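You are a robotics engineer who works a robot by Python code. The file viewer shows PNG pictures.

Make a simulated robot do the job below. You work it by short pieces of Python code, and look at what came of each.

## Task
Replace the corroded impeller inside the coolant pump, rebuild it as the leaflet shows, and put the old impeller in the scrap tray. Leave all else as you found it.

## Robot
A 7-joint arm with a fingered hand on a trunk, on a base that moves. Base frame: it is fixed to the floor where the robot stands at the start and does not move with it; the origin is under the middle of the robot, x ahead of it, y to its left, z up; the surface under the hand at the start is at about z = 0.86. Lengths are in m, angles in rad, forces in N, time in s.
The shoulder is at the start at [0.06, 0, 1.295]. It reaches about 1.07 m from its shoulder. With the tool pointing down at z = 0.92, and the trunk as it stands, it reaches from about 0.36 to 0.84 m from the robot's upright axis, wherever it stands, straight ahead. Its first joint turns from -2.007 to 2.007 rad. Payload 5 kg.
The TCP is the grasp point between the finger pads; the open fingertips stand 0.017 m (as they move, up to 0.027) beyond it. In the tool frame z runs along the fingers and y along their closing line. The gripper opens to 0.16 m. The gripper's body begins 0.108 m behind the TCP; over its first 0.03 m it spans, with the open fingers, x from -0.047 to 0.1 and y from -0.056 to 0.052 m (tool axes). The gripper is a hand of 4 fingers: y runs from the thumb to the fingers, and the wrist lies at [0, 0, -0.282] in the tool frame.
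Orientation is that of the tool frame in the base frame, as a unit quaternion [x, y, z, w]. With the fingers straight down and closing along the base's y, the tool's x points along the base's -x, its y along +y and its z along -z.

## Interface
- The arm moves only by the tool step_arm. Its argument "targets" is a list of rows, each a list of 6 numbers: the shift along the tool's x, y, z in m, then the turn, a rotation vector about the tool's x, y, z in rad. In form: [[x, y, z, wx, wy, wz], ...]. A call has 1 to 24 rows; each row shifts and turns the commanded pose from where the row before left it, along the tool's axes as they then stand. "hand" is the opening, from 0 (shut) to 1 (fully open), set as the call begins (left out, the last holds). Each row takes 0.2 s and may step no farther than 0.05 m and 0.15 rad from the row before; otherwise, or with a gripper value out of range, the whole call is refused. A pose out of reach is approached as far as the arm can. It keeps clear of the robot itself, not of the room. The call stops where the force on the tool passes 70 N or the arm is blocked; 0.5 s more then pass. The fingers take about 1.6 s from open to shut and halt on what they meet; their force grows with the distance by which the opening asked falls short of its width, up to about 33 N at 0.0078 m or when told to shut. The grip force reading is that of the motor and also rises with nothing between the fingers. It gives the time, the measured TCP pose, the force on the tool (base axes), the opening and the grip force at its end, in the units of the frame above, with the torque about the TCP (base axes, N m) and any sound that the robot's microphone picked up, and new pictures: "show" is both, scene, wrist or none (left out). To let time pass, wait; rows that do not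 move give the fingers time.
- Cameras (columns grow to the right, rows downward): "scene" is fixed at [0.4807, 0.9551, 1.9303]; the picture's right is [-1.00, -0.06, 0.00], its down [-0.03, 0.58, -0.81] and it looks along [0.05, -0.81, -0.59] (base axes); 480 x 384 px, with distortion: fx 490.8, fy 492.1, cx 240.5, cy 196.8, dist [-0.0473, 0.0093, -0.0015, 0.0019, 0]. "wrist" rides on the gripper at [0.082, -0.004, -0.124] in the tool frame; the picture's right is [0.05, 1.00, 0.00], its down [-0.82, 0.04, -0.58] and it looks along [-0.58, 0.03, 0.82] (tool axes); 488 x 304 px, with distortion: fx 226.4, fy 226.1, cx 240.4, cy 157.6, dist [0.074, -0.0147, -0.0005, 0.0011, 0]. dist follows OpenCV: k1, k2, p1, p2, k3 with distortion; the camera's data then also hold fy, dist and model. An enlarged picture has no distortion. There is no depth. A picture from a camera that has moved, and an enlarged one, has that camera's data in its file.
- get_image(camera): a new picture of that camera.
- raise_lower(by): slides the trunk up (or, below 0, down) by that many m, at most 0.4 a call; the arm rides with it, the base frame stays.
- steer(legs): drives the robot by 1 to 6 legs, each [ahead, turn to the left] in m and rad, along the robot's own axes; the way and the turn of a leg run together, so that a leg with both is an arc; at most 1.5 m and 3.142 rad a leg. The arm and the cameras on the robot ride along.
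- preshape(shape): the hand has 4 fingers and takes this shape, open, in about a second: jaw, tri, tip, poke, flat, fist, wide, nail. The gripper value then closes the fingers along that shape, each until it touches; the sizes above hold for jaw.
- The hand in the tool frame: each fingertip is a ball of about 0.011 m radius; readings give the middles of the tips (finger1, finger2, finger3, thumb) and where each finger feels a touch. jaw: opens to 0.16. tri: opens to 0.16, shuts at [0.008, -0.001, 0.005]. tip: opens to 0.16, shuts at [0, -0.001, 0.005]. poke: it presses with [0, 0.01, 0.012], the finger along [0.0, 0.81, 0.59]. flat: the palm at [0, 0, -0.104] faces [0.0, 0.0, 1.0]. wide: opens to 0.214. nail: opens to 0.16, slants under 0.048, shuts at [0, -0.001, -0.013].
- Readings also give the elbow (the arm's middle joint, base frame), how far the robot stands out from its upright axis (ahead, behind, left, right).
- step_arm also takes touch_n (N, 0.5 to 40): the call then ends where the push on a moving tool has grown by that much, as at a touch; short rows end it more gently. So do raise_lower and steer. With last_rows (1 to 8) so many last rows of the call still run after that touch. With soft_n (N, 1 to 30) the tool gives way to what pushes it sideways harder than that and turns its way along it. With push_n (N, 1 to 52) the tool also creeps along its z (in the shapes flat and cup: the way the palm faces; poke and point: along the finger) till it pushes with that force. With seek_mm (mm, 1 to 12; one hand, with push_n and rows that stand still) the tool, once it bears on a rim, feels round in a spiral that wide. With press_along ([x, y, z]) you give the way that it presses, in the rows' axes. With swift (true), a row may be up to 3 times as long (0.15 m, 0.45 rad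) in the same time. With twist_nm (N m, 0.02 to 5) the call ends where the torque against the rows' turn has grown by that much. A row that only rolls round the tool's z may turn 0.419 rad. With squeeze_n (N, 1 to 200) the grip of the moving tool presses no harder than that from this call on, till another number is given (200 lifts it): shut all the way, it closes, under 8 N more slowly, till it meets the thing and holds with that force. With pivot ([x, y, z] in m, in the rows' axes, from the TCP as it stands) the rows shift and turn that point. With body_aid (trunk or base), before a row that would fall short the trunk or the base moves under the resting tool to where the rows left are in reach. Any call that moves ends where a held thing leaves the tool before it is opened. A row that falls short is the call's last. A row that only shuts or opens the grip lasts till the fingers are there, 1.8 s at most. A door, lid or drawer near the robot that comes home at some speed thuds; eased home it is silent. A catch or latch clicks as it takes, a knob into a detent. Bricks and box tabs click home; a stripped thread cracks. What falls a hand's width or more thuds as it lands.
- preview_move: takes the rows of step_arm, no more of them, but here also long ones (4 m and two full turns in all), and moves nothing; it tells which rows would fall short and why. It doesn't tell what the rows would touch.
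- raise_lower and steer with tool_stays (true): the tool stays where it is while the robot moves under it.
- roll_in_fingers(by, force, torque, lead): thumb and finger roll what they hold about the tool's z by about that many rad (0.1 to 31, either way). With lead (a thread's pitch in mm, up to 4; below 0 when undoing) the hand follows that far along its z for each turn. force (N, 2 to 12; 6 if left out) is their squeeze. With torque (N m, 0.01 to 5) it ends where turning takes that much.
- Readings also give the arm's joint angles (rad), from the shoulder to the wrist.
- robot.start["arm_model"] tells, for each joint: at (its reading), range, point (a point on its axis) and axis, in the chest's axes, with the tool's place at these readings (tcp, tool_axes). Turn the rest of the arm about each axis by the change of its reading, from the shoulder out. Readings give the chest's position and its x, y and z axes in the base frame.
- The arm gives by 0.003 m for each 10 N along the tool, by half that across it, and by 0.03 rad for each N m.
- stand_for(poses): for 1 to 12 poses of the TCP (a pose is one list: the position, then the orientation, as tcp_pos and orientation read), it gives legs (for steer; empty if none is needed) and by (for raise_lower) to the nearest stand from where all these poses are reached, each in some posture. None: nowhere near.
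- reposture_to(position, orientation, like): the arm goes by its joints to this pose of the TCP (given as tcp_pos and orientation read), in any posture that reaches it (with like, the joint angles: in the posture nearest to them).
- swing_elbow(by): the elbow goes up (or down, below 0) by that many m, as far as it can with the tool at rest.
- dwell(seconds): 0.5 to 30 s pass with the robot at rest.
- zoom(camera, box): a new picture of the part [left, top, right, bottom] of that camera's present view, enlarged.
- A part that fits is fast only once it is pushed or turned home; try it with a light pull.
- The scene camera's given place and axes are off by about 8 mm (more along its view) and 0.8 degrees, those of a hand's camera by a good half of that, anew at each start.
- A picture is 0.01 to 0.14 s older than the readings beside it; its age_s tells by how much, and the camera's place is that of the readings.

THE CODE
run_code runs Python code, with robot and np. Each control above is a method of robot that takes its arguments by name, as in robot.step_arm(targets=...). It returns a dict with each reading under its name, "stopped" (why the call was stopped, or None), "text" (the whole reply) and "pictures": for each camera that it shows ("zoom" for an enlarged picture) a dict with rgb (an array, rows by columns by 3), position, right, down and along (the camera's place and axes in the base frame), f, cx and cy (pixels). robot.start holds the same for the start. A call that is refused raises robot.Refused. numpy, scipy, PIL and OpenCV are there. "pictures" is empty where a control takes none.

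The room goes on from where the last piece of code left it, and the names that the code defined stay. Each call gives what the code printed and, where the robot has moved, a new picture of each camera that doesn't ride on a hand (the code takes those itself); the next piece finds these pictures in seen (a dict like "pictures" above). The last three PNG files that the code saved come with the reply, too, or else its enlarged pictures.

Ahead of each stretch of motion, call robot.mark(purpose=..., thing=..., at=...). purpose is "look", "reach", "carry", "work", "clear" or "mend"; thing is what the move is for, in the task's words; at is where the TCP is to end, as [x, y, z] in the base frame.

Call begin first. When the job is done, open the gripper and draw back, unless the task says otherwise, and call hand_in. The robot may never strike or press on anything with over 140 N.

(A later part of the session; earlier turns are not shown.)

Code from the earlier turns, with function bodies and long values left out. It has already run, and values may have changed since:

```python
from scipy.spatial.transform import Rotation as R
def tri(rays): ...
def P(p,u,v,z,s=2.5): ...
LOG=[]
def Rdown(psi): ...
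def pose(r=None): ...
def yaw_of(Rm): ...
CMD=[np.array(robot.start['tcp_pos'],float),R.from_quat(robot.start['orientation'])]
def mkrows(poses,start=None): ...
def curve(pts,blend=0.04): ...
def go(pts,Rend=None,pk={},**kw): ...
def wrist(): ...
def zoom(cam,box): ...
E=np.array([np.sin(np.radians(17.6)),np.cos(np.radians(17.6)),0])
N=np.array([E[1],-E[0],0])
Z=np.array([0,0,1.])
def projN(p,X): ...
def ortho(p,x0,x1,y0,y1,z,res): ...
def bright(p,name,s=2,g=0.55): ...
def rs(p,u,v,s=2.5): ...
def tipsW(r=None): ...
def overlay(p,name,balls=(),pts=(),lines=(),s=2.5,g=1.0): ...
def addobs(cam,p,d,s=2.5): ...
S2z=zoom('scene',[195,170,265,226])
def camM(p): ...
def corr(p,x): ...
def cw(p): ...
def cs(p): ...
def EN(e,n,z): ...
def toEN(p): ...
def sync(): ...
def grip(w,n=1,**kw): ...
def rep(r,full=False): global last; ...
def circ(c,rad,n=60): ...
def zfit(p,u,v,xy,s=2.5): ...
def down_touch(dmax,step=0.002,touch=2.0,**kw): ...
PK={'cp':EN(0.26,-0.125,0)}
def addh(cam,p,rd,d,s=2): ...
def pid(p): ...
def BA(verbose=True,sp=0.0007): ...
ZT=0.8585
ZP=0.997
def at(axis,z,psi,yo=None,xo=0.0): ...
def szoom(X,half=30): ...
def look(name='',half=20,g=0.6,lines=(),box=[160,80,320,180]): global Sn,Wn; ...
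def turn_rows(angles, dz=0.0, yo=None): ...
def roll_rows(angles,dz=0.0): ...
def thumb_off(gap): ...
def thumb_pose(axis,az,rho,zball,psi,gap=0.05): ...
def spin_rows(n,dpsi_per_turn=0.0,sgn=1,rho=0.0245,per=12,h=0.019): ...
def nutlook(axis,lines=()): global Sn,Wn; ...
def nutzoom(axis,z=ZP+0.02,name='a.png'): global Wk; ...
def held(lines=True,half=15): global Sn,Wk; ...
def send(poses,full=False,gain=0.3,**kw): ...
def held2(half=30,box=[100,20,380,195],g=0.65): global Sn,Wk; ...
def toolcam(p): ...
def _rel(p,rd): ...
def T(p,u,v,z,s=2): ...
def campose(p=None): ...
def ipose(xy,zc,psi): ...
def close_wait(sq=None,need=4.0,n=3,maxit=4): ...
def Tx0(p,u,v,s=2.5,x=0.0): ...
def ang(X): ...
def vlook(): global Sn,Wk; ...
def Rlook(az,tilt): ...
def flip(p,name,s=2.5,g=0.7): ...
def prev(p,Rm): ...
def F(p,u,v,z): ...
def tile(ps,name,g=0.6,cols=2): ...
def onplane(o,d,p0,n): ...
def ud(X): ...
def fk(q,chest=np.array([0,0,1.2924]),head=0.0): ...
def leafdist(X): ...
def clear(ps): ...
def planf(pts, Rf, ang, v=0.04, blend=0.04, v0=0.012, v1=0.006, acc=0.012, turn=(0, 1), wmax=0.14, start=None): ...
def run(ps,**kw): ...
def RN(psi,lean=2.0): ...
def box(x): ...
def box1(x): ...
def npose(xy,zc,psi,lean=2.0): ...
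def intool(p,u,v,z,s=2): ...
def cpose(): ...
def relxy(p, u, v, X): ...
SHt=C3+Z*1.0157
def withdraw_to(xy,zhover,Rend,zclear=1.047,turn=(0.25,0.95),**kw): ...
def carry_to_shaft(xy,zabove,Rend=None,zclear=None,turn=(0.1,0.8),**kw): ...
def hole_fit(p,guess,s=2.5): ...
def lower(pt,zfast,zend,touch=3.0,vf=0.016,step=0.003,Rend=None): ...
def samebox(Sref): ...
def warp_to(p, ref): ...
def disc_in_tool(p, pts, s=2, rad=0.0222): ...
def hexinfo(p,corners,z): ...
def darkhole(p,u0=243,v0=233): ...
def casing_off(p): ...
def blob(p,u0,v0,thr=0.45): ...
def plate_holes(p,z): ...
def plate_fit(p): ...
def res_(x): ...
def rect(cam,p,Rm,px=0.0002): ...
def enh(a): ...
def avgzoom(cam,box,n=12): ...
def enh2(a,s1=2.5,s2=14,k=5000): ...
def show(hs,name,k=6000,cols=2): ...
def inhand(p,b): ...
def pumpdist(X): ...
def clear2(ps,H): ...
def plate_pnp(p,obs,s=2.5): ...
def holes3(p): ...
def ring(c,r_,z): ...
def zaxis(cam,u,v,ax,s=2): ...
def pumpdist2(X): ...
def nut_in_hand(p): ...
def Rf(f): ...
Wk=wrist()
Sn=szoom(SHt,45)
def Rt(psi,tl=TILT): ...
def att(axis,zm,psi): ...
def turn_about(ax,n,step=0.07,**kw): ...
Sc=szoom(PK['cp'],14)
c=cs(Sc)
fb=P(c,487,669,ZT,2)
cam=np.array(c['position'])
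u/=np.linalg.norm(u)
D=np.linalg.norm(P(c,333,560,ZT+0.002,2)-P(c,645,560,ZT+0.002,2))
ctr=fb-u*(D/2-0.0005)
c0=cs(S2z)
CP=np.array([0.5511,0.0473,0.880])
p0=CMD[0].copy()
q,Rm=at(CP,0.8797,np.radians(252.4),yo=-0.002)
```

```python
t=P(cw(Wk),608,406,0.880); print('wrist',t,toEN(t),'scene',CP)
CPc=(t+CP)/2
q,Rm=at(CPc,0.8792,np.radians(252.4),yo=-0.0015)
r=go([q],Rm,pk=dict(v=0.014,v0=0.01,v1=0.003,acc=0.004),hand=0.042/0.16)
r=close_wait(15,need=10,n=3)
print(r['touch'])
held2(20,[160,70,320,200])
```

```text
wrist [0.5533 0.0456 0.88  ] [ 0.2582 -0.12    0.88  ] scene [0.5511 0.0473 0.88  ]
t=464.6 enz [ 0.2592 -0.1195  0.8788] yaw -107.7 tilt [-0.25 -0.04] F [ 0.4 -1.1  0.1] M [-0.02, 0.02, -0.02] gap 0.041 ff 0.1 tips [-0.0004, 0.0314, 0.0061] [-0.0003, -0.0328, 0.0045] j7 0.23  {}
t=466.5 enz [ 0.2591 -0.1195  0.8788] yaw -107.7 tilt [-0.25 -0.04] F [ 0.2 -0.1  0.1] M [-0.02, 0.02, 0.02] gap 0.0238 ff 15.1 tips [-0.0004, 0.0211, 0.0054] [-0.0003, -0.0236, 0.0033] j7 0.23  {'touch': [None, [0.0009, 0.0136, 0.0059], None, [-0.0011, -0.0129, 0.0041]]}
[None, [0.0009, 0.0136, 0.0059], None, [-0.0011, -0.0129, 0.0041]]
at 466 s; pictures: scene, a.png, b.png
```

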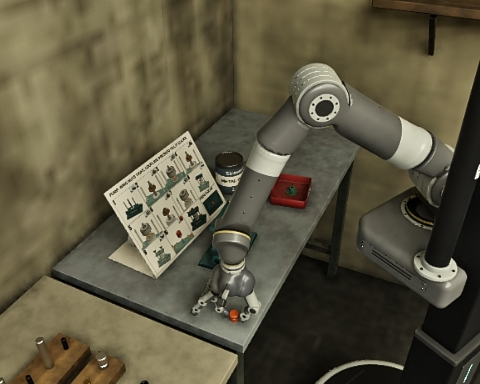

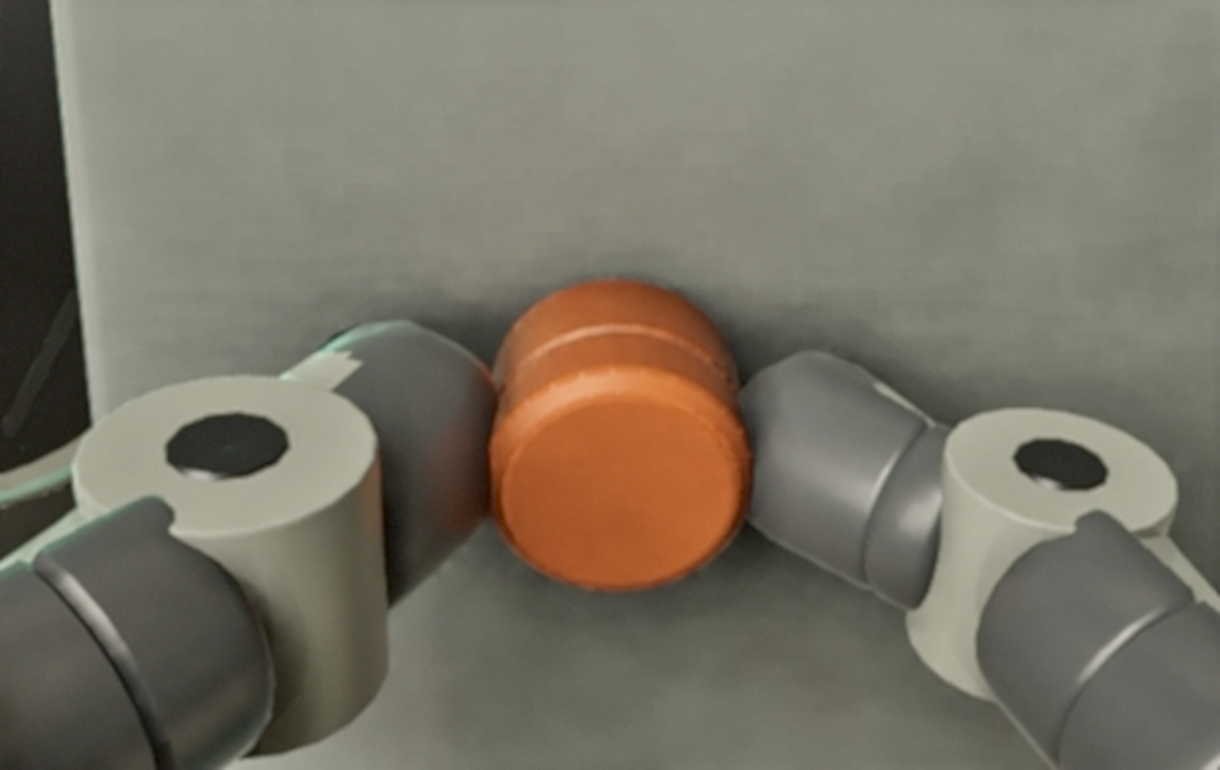

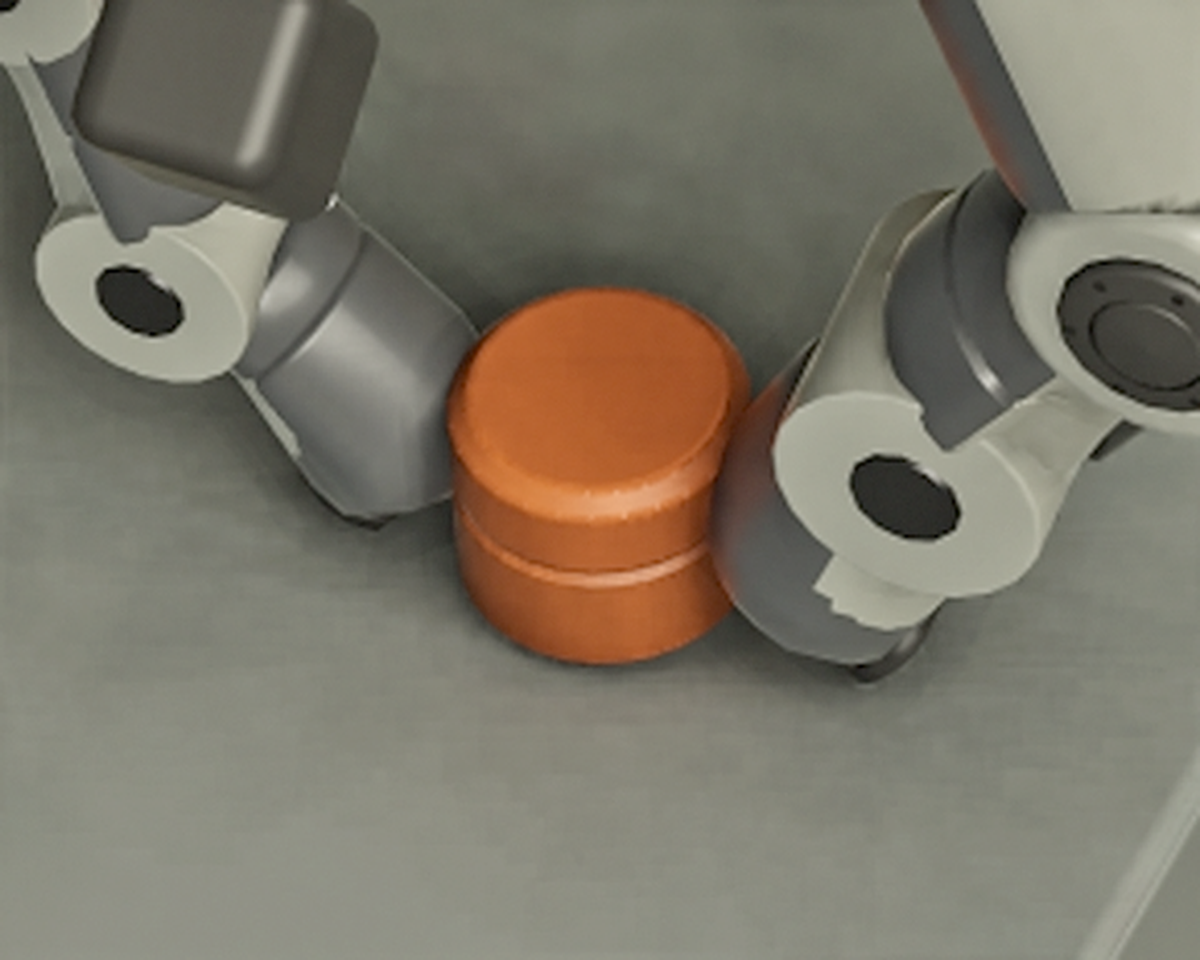

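```python
Wc0=Wk; Sc0=Sn; pg0,Rg0=pose()
zt=0.8788-0.880
cin=T(Wk,620,489,zt,2.5); print('top centre in tool',cin)
print('by scene',Rg0.inv().apply(P(cs(Sn),597,388,0.880)-pg0))
sync(); p0=CMD[0].copy()
Rm=Rdown(np.radians(252.4))
q=np.array([SHt[0],SHt[1],1.043])-Rm.apply([cin[0],cin[1],0])
robot.mark(purpose='carry',thing='coupling',at=[float(q[0]),float(q[1]),1.0245])
r=go([p0+Z*0.06,EN(0.2,-0.095,1.05),EN(0.06,-0.025,1.07),q+Z*0.02,q],Rm,pk=dict(v=0.04,v0=0.006,v1=0.005,acc=0.008,blend=0.03))
held2(20,[160,70,320,200])
```

```text
top centre in tool [-0.0001  0.001  -0.0012]
by scene [-0.0008  0.0007 -0.0012]
t=470.0 enz [-0.0016  0.0004  1.0428] yaw -107.7 tilt [-0.16  0.02] F [-0.1 -0.1 -0.1] M [-0.03, -0.03, -0.01] gap 0.0238 ff 15.2 tips [-0.0004, 0.0211, 0.0054] [-0.0003, -0.0236, 0.0033] j7 -0.42  {'touch': [None, [0.0011, 0.0132, 0.0049], None, [-0.0006, -0.0125, 0.0044]]}
at 470 s; pictures: scene, a.png, b.png
```

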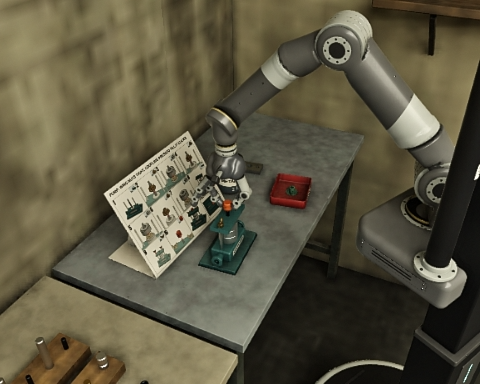

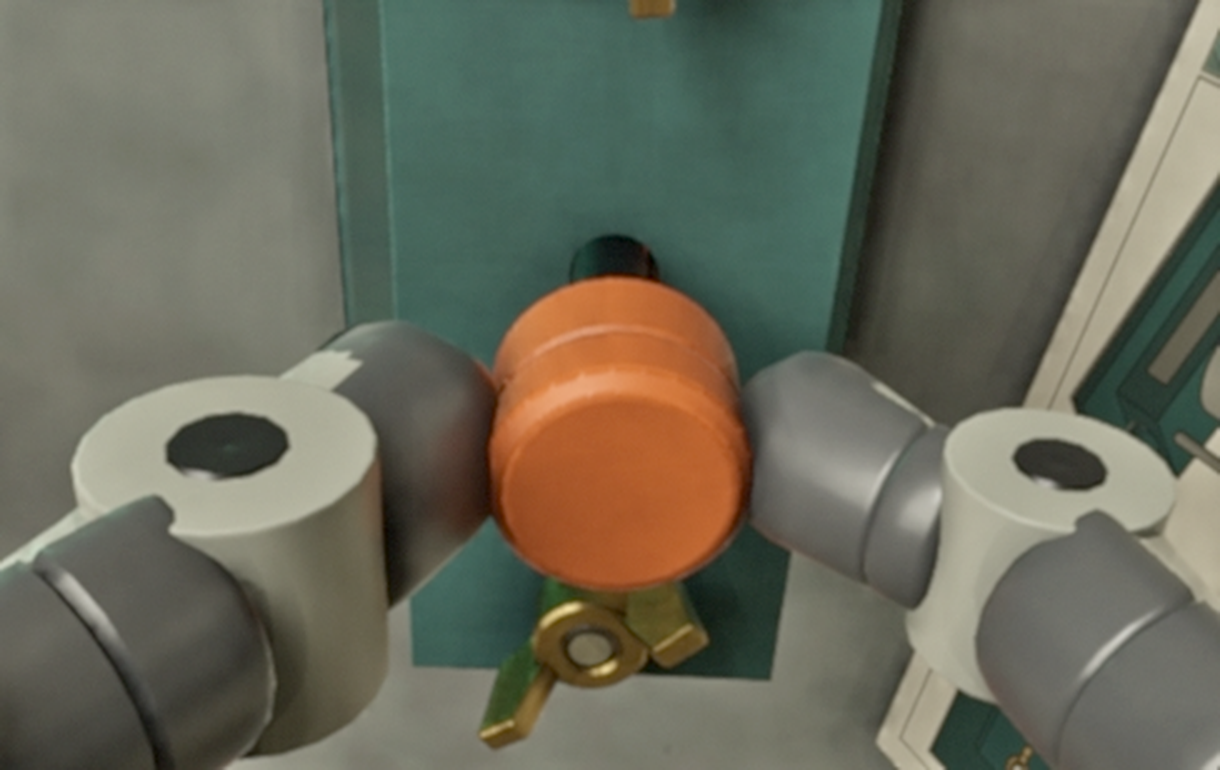

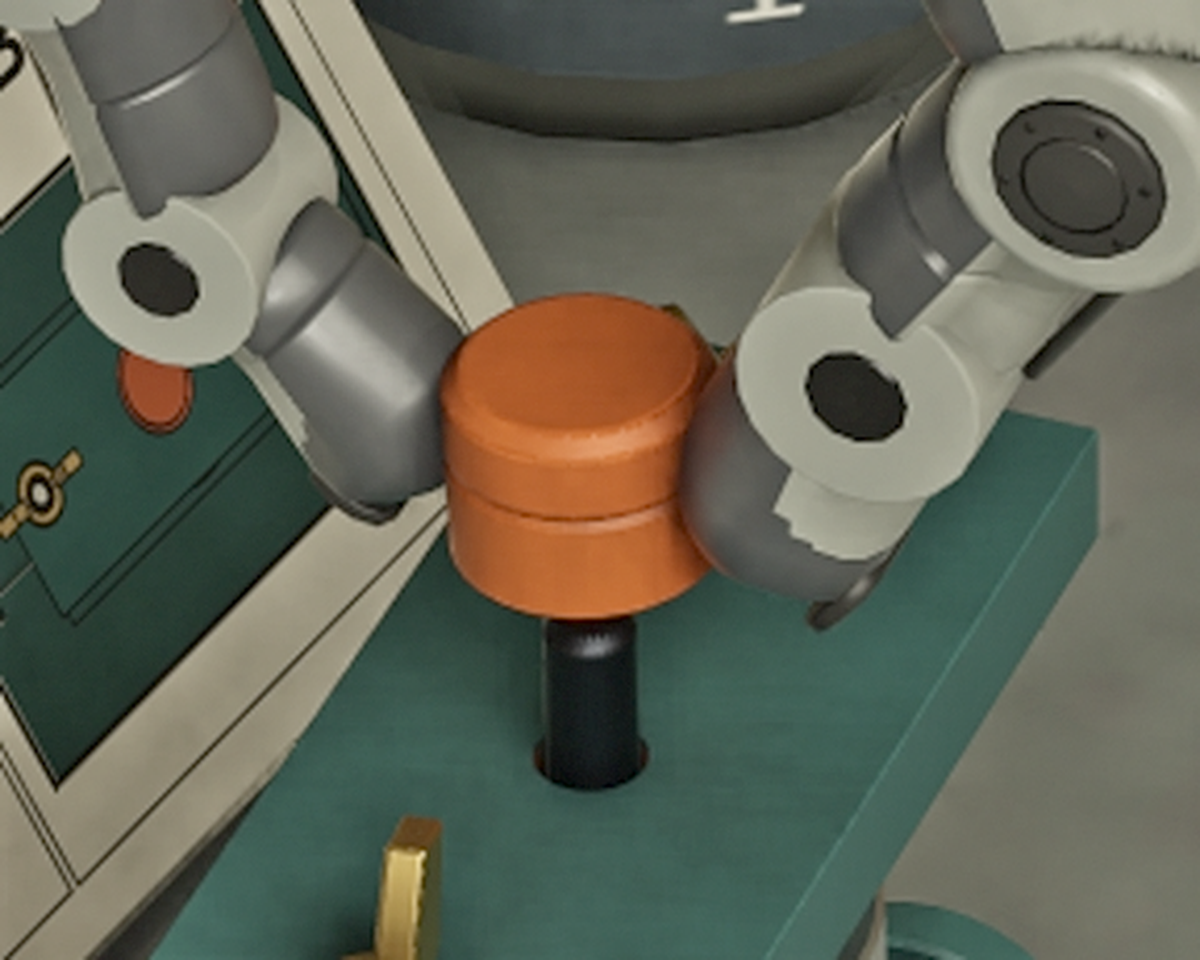

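```python
p,Rm=pose()
hz=p[2]-ZP
hl=T(Wk,570,272,hz,2.5); hr=T(Wk,659,274,hz,2.5); hn=T(Wk,615,235,hz,2.5)
rad=np.linalg.norm(hl-hr)/2; print('hole r',rad,'centre in tool',hn[0]-rad,(hl[1]+hr[1])/2)
cin=T(Wk,620,488,-0.0012,2.5); nb=T(Wk,615,277,0.0203-0.0003,2.5); print('coupling top',cin,'bottom near edge',nb, 'centre x from it',nb[0]-0.0137)
c=cs(Sn)
h=P(c,591.5,756,ZP); ct=P(c,580,362,p[2]+0.0012)
print('scene hole',toEN(h),'coupling top',toEN(ct),'tcp',toEN(p))
fb=P(c,587,619,p[2]-0.0203); cam=np.array(c['position']); u=cam-fb; u[2]=0; u/=np.linalg.norm(u); print('coupling bottom',toEN(fb-u*0.0137))
hb=P(c,591.5,790,ZP); print('hole from near edge',toEN(hb-u*np.linalg.norm(P(c,533,756,ZP)-P(c,650,756,ZP))/2))
```

```text
hole r 0.005854356102607844 centre in tool 0.0017011224603805664 0.0003160599908958277
coupling top [ 0.      0.001  -0.0012] bottom near edge [ 0.0139 -0.0002  0.02  ] centre x from it 0.00018393603418509832
scene hole [-0.0004  0.0005  0.997 ] coupling top [-0.004   0.0021  1.044 ] tcp [-0.0016  0.0004  1.0428]
coupling bottom [-0.0034  0.0018  1.0225]
hole from near edge [-0.0007  0.0007  0.997 ]
at 470 s; pictures: none, as the robot has not moved
```

```python
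sync(); p0,Rm=CMD[0].copy(),CMD[1]
pa=p0+0.0019*E-0.0003*N
zs=[1.040,1.0375,1.035,1.0325,1.030,1.0275,1.025,1.0235]
r=send([(np.array([pa[0],pa[1],z]),Rm) for z in zs],touch_n=4,squeeze_n=20)
held2(20,[160,70,320,200])
```

```text
t=472.0 enz [ 0.0016 -0.0012  1.0288] yaw -107.7 tilt [-0.16  0.02] F [-0.7 -1.2 -0.6] M [-0.02, 0.01, 0.0] gap 0.0235 ff 20.1 tips [0.0005, 0.0214, 0.0058] [-0.0003, -0.0236, 0.0033] j7 -0.41 STOP:stopped in row 8: the force on the tool changed by as much as was asked; the commanded pose now lies on the row's line, as far along as the tool got {'touch': [None, [0.0007, 0.0147, 0.0042], None, [-0.0007, -0.0129, 0.0033]], 'stopped in row 8': "the force on the tool changed by as much as was asked; the commanded pose now lies on the row's line, as far along as the tool got"}
   >> stopped in row 8: the force on the tool changed by as much as was asked; the commanded pose now lies on the row's line, as far along as the tool got
at 472 s; pictures: scene, a.png, b.png
```

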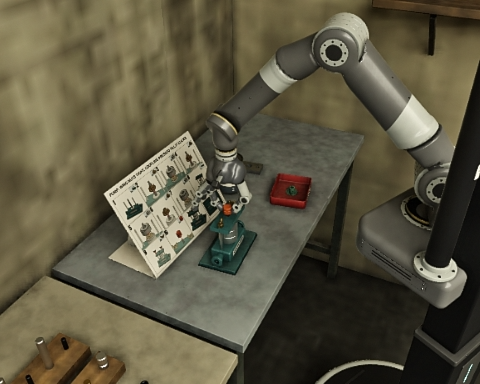

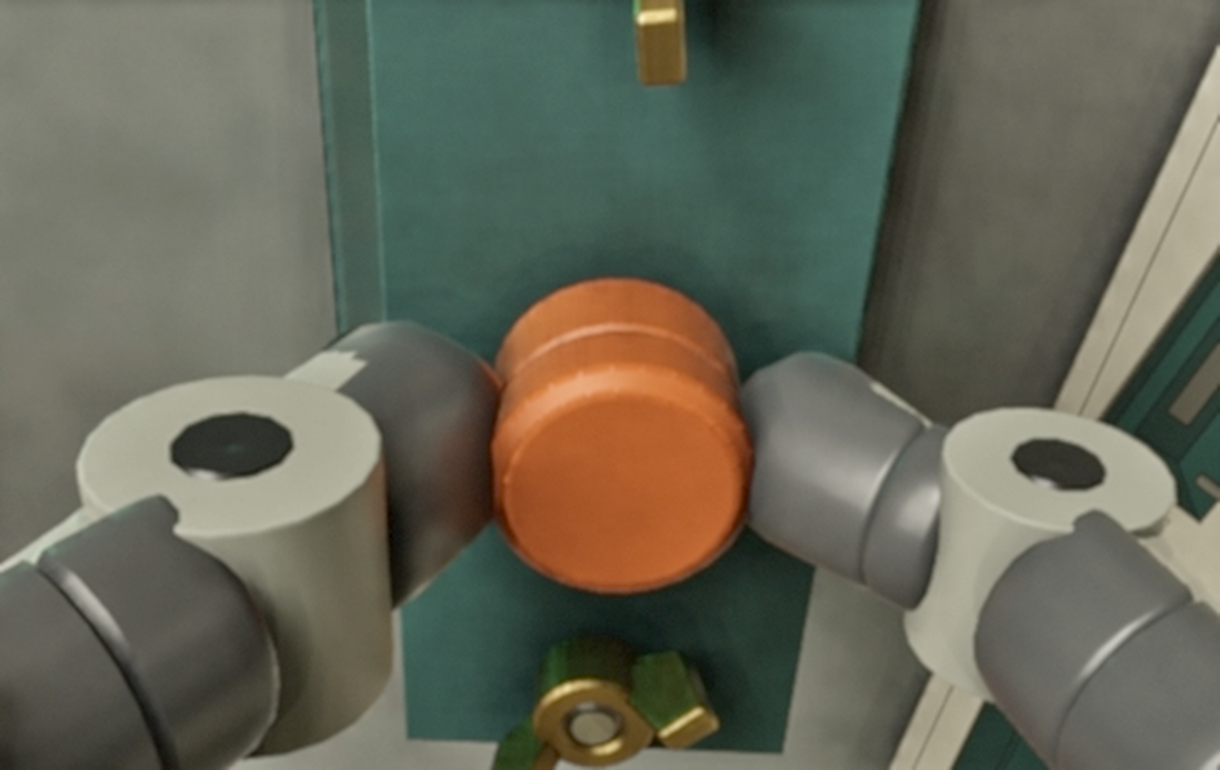

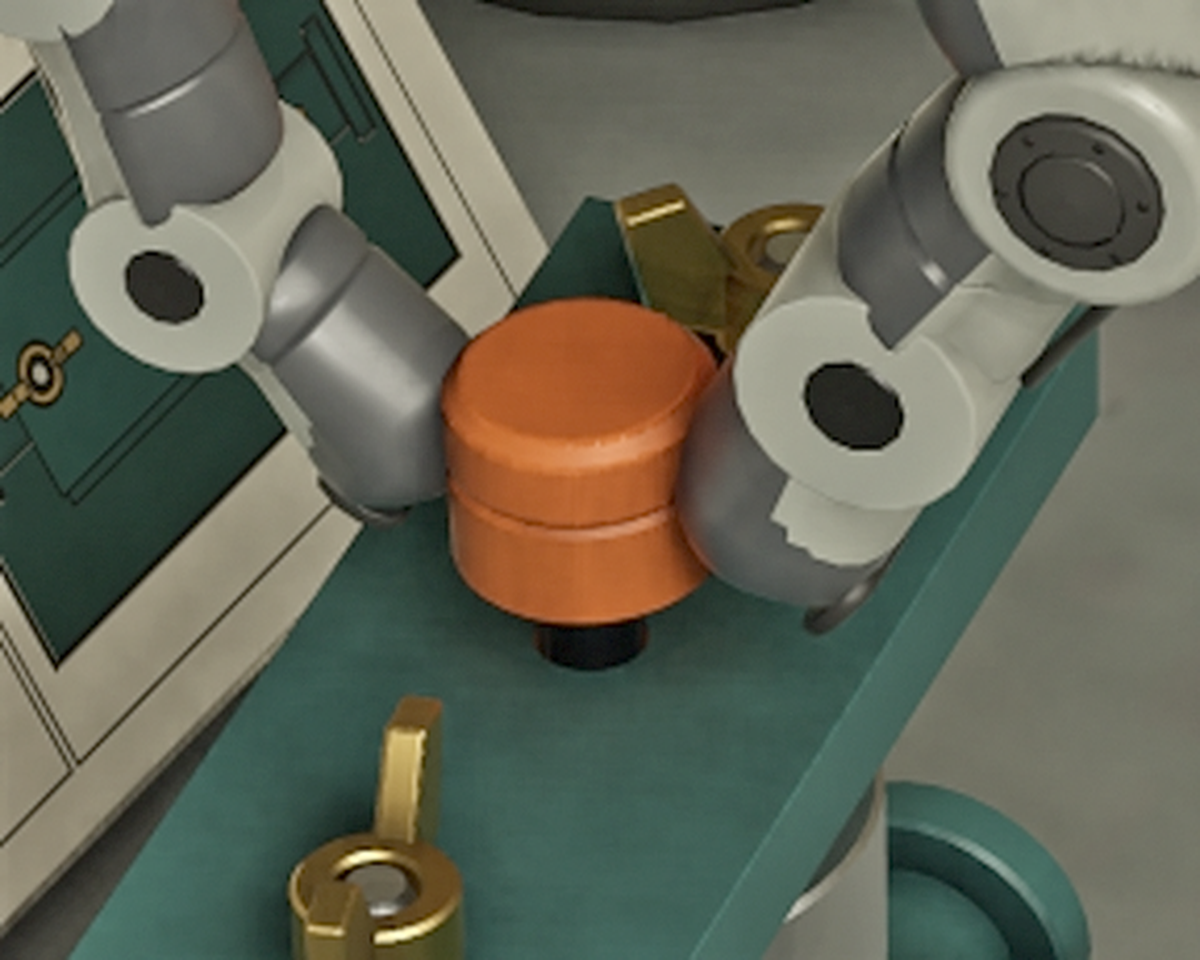

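```python
sync(); p0,Rm=CMD[0].copy(),CMD[1]
robot.mark(purpose='work',thing='coupling',at=[float(p0[0]),float(p0[1]),1.0242])
zs=np.linspace(p0[2],1.018,9)[1:]
pa=p0-0.0003*E-0.0002*N
r=send([(np.array([pa[0],pa[1],z]),Rm) for z in zs],touch_n=20,squeeze_n=26)
print(r.get('heard'))
held2(20,[160,70,320,200])
```

```text
t=474.1 enz [ 0.001  -0.0002  1.0229] yaw -107.7 tilt [-0.07  0.09] F [-1.3 -2.9  8.7] M [-0.01, 0.06, -0.02] gap 0.0234 ff 26.1 tips [0.0001, 0.0205, 0.0051] [-0.0003, -0.0236, 0.0033] j7 -0.41  {'touch': [None, [0.0012, 0.0142, 0.0047], None, [-0.0011, -0.0132, 0.0038]], 'heard': 'snap'}
   >> heard: snap
snap
at 474 s; pictures: scene, a.png, b.png
```

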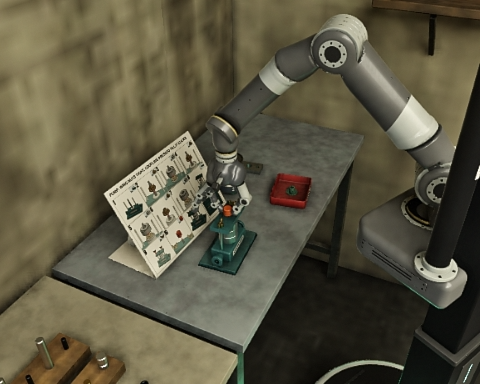

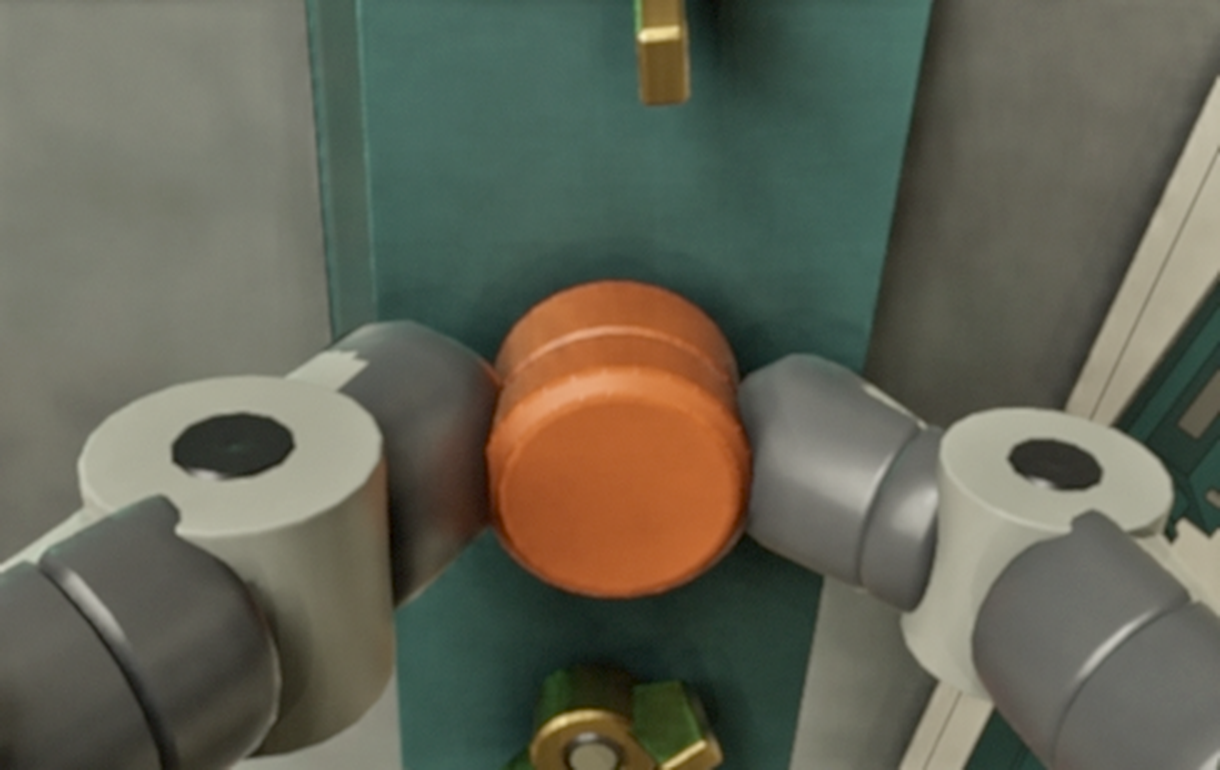

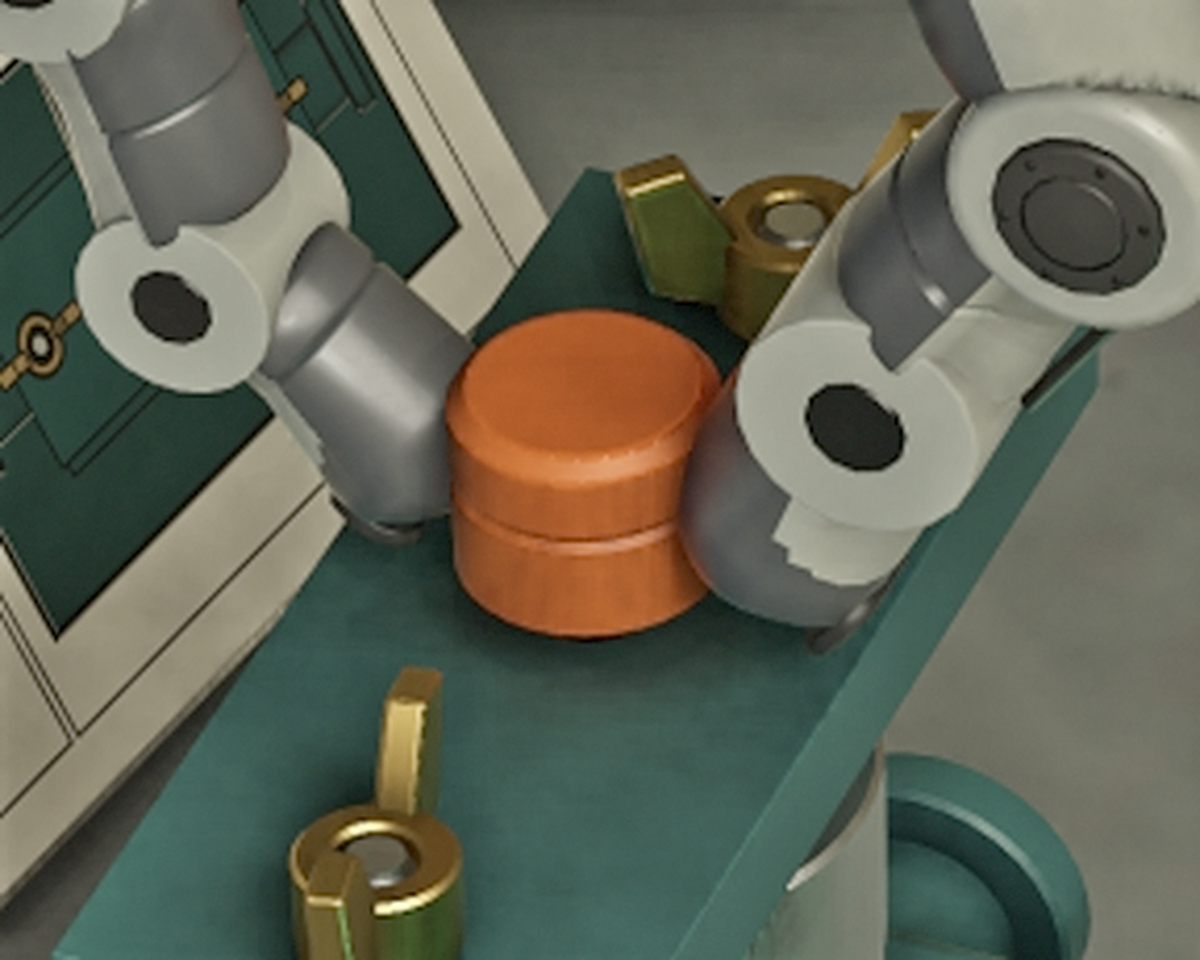

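```python
Rm=pose()[1]
up=[float(x) for x in Rm.inv().apply([0,0,0.0014])]
r=rep(robot.step_arm(targets=[up+[0,0,0]]*3+[[0]*6]*2)); print(r.get('heard'))
held2(20,[160,70,320,200])
```

```text
t=475.2 enz [ 0.001  -0.0003  1.0233] yaw -107.7 tilt [0. 0.] F [ 0.1 -0.4  0.6] M [-0.02, -0.01, -0.01] gap 0.0233 ff 26.2 tips [0.0001, 0.0205, 0.0051] [0.0002, -0.0234, 0.0038] j7 -0.41  {'touch': [None, [0.0001, 0.0141, 0.0048], None, [-0.0014, -0.0129, 0.0037]]}
None
at 475 s; pictures: scene, a.png, b.png
```

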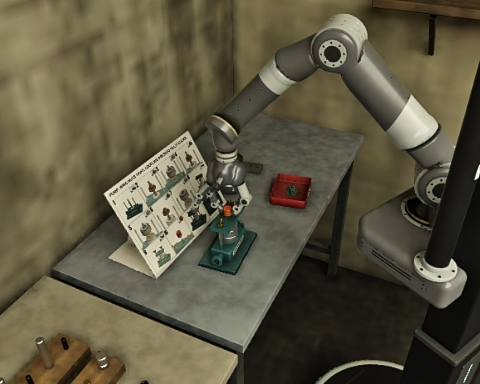

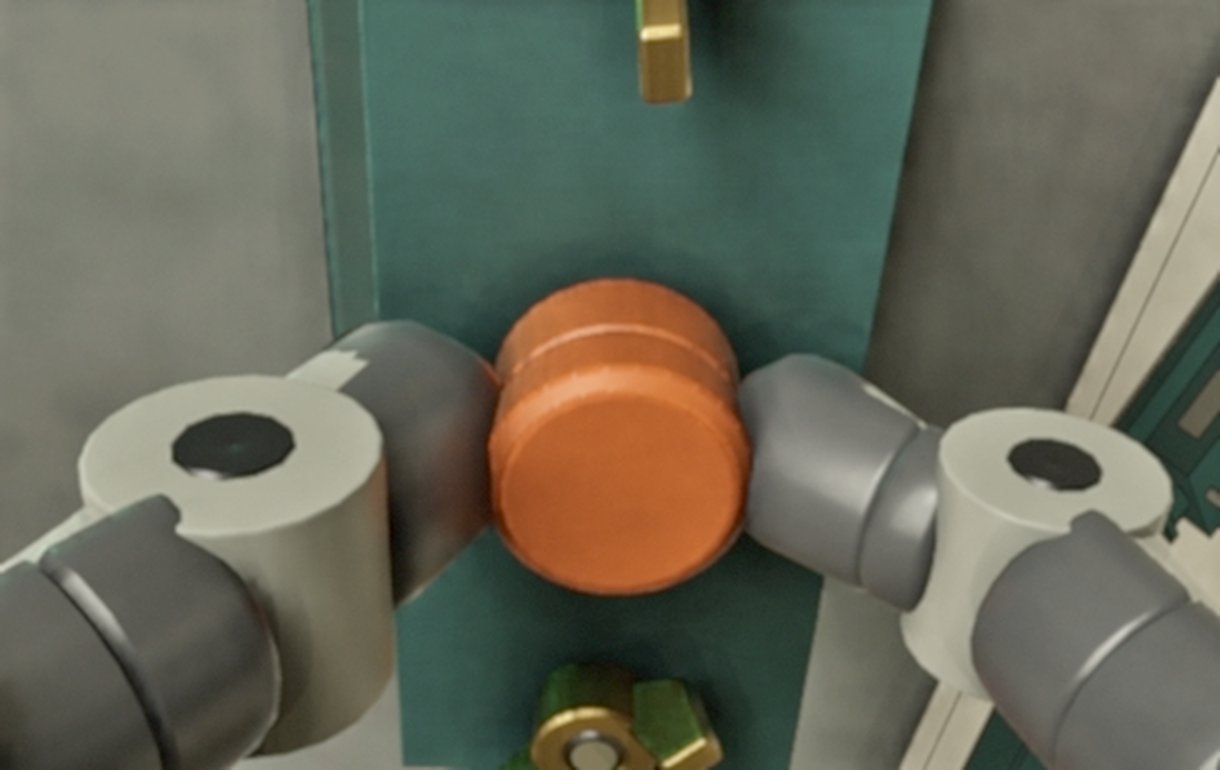

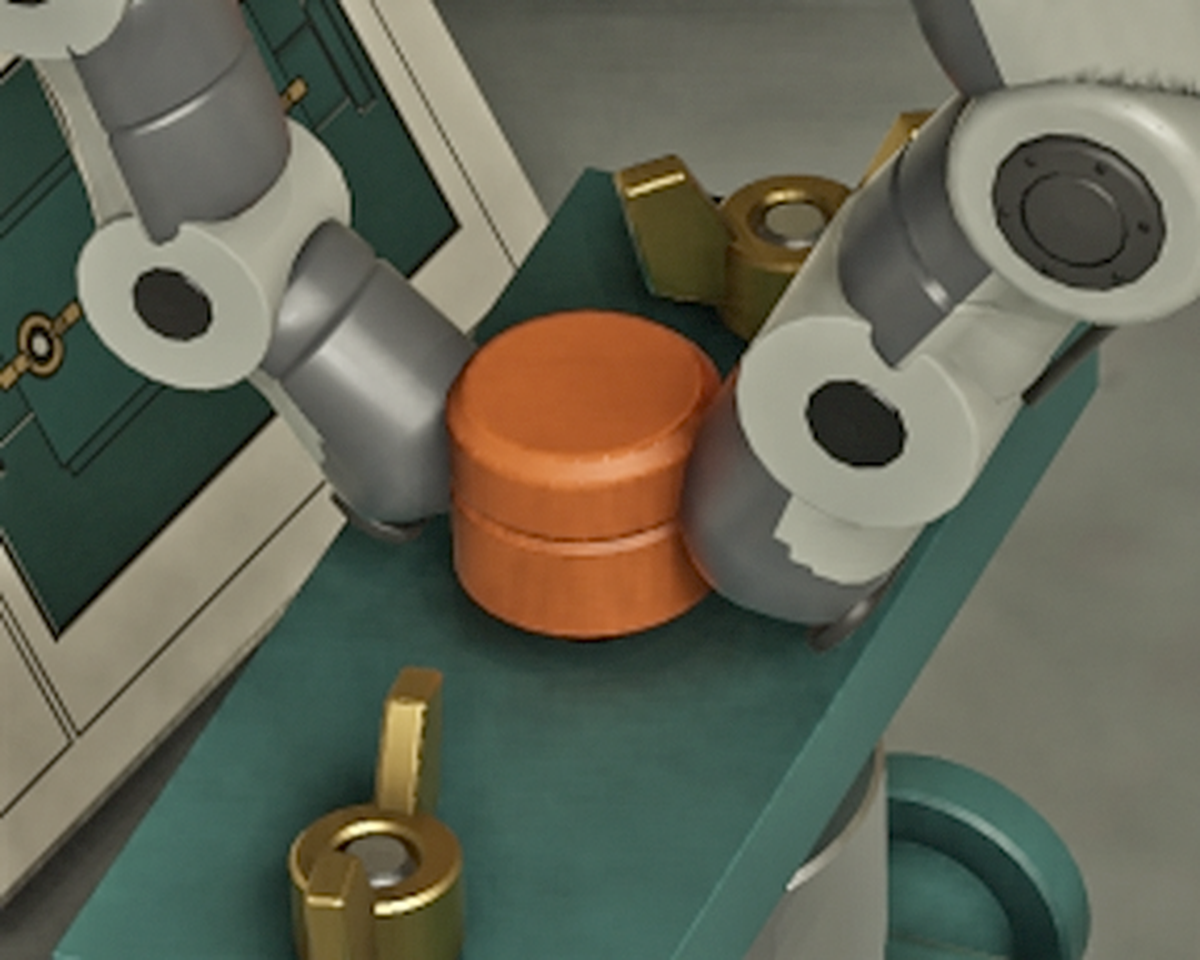

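```python
up=[float(x) for x in Rm.inv().apply([0,0,0.0009])]
r=rep(robot.step_arm(targets=[up+[0,0,0]]*2+[[0]*6]*2)); print(r.get('heard'))
Sn=szoom(SHt,30)
w=warp_to(Sn,S2z)
h,wd=S2z['rgb'].shape[:2]
crop=lambda p: {'rgb':p['rgb'][170:384,130:330]}
A=np.hstack([crop(S2z)['rgb'],crop(w)['rgb']]); bright({'rgb':A},'a.png',3,0.7)
```

```text
t=476.1 enz [ 0.0007 -0.0004  1.024 ] yaw -107.7 tilt [0. 0.] F [-0.5 -1.1 -2.3] M [0.02, 0.0, 0.01] gap 0.0233 ff 26.2 tips [0.0001, 0.0205, 0.0051] [0.0002, -0.0234, 0.0038] j7 -0.41  {'touch': [None, [0.0, 0.0139, 0.0051], None, [-0.0016, -0.0134, 0.0044]]}
None
at 476 s; pictures: scene, a.png
```

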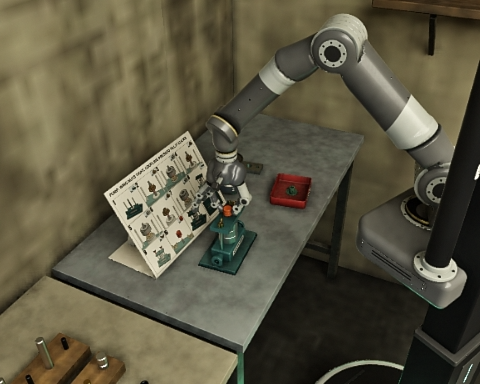

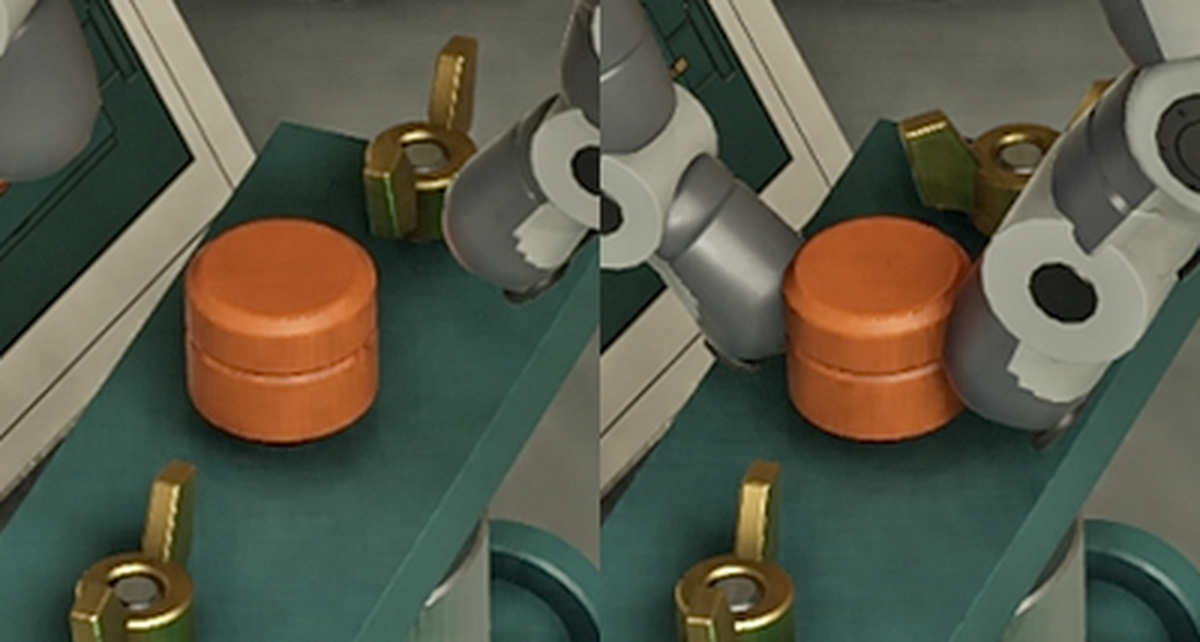

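```python
qf=EN(0.0,-0.11,1.17)
robot.mark(purpose='clear',thing='coupling',at=[float(x) for x in qf])
grip(0.06,1,squeeze_n=200); sync(); p0=CMD[0].copy()
r=go([p0+Z*0.07,qf],None,pk=dict(v=0.035,v0=0.008,blend=0.04),hand=1.0)
Sf=szoom(SHt-Z*0.04,45); bright(Sf,'a.png',2.5,0.7)
w=warp_to(szoom(SHt,30),S2z)
A=np.hstack([crop(S2z)['rgb'],crop(w)['rgb']]); bright({'rgb':A},'b.png',3,0.7)
Wf=wrist(); bright(Wf,'c.png',2.5,0.7)
```

```text
t=477.7 enz [-0.0001 -0.0008  1.0258] yaw -107.7 tilt [-0.07  0.09] F [-0.1 -0.2 -0.5] M [0.03, -0.01, -0.01] gap 0.06 ff 0.1 tips [0.0003, 0.0403, 0.0062] [0.0002, -0.0417, 0.0037] j7 -0.41  {}
t=479.7 enz [ 0.0009 -0.109   1.1685] yaw -107.6 tilt [0.09 0.07] F [0.6 0.  0. ] M [0.02, -0.03, 0.01] gap 0.1595 ff 0.1 tips [0.0005, 0.0909, 0.0064] [0.0006, -0.0932, 0.0034] j7 -0.42  {}
at 480 s; pictures: scene, a.png, b.png, c.png
```

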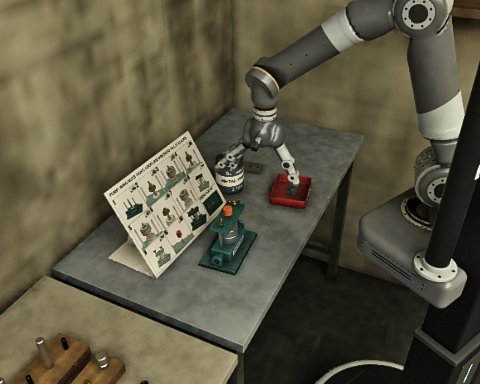

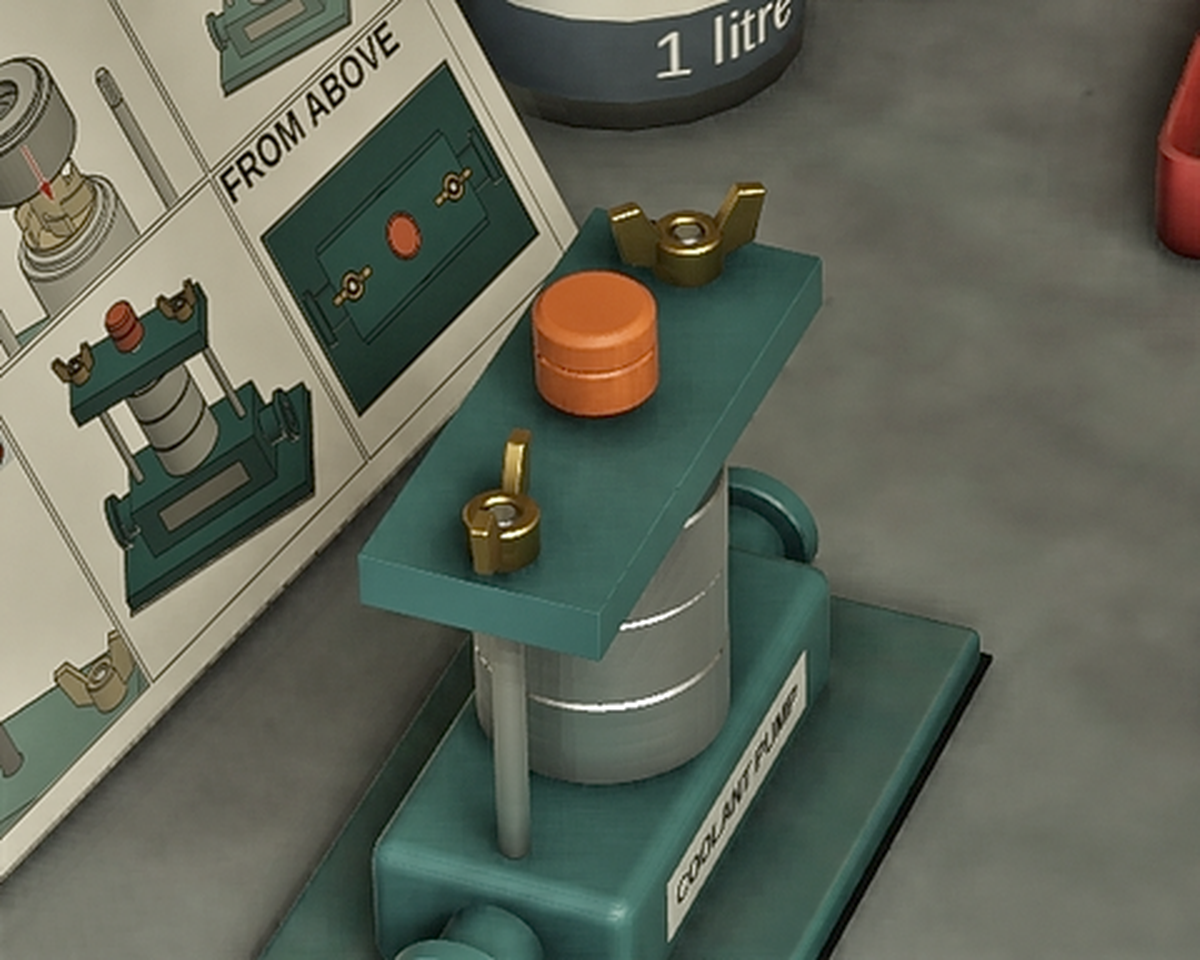

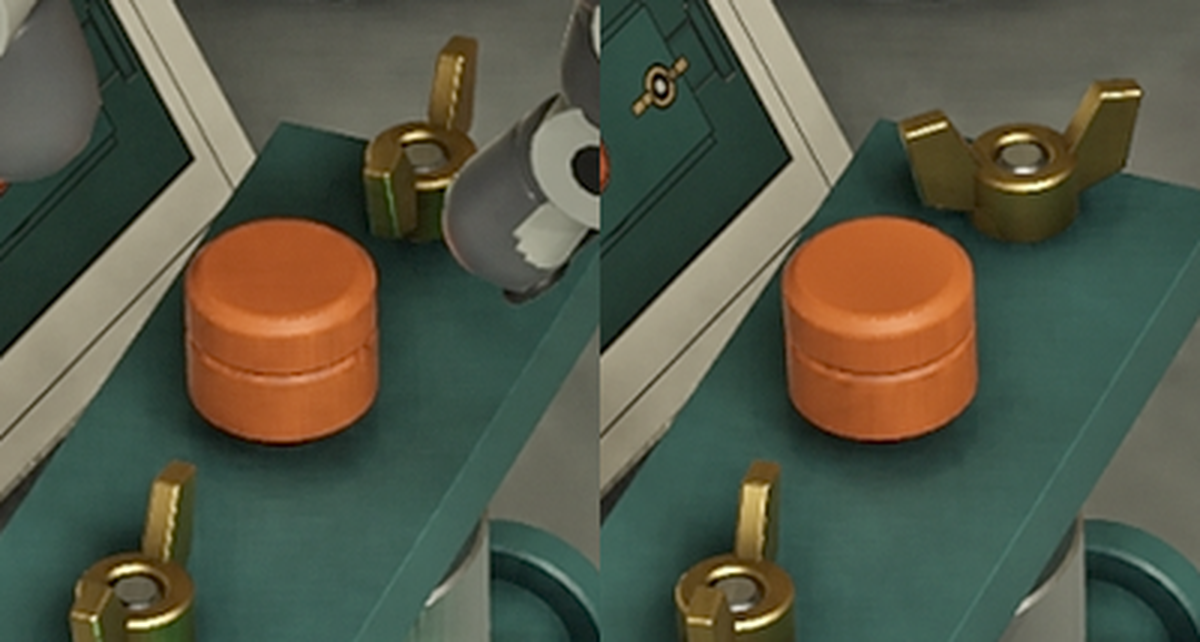

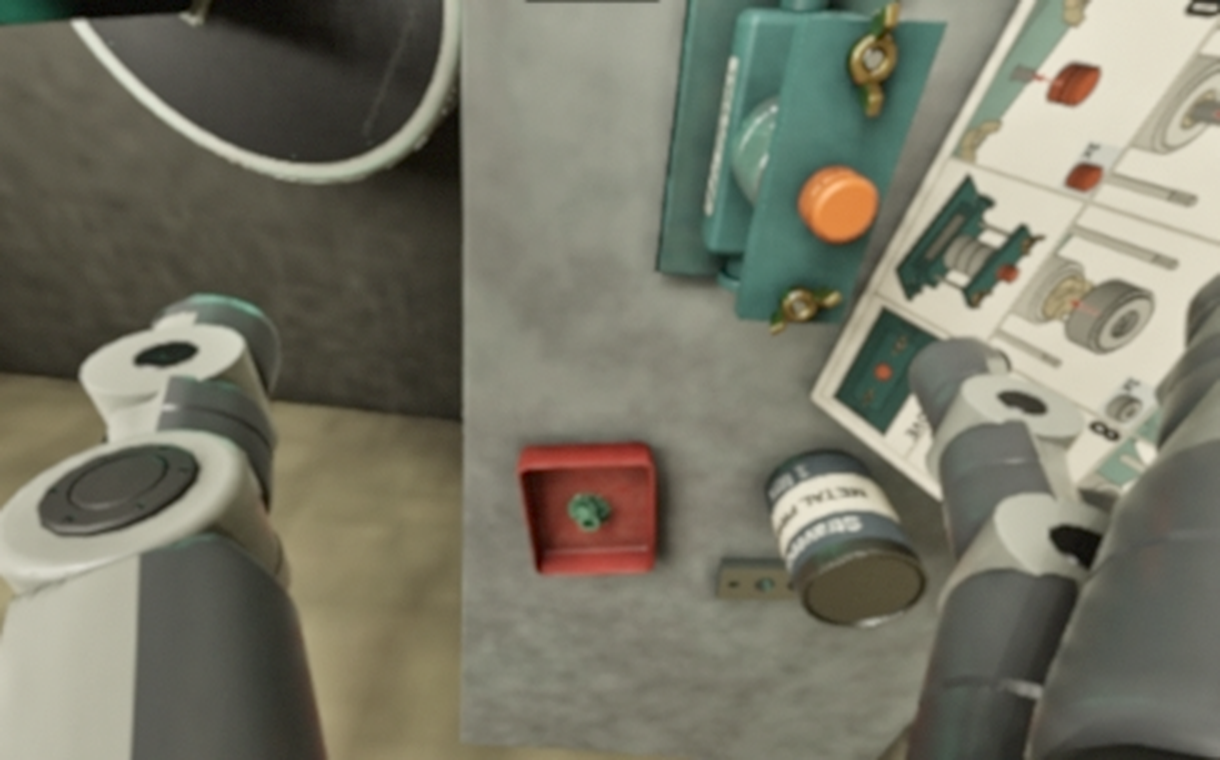

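```python
now=robot.get_image(camera='scene')['pictures']['scene']; st=robot.start['pictures']['scene']
A=np.hstack([st['rgb'][100:384,0:380],now['rgb'][100:384,0:380]]); bright({'rgb':A},'a.png',2,0.7)
Tz=zoom('scene',[255,160,325,216]); bright(Tz,'b.png',2,0.7)
print([(r['clock'],r['heard']) for r in LOG if 'heard' in r], 'max |F|',max(np.linalg.norm(r['ft_force']) for r in LOG))
```

```text
[(11.1, 'pop'), (474.1, 'snap')] max |F| 9.278469701410895
at 480 s; pictures: a.png, b.png
```

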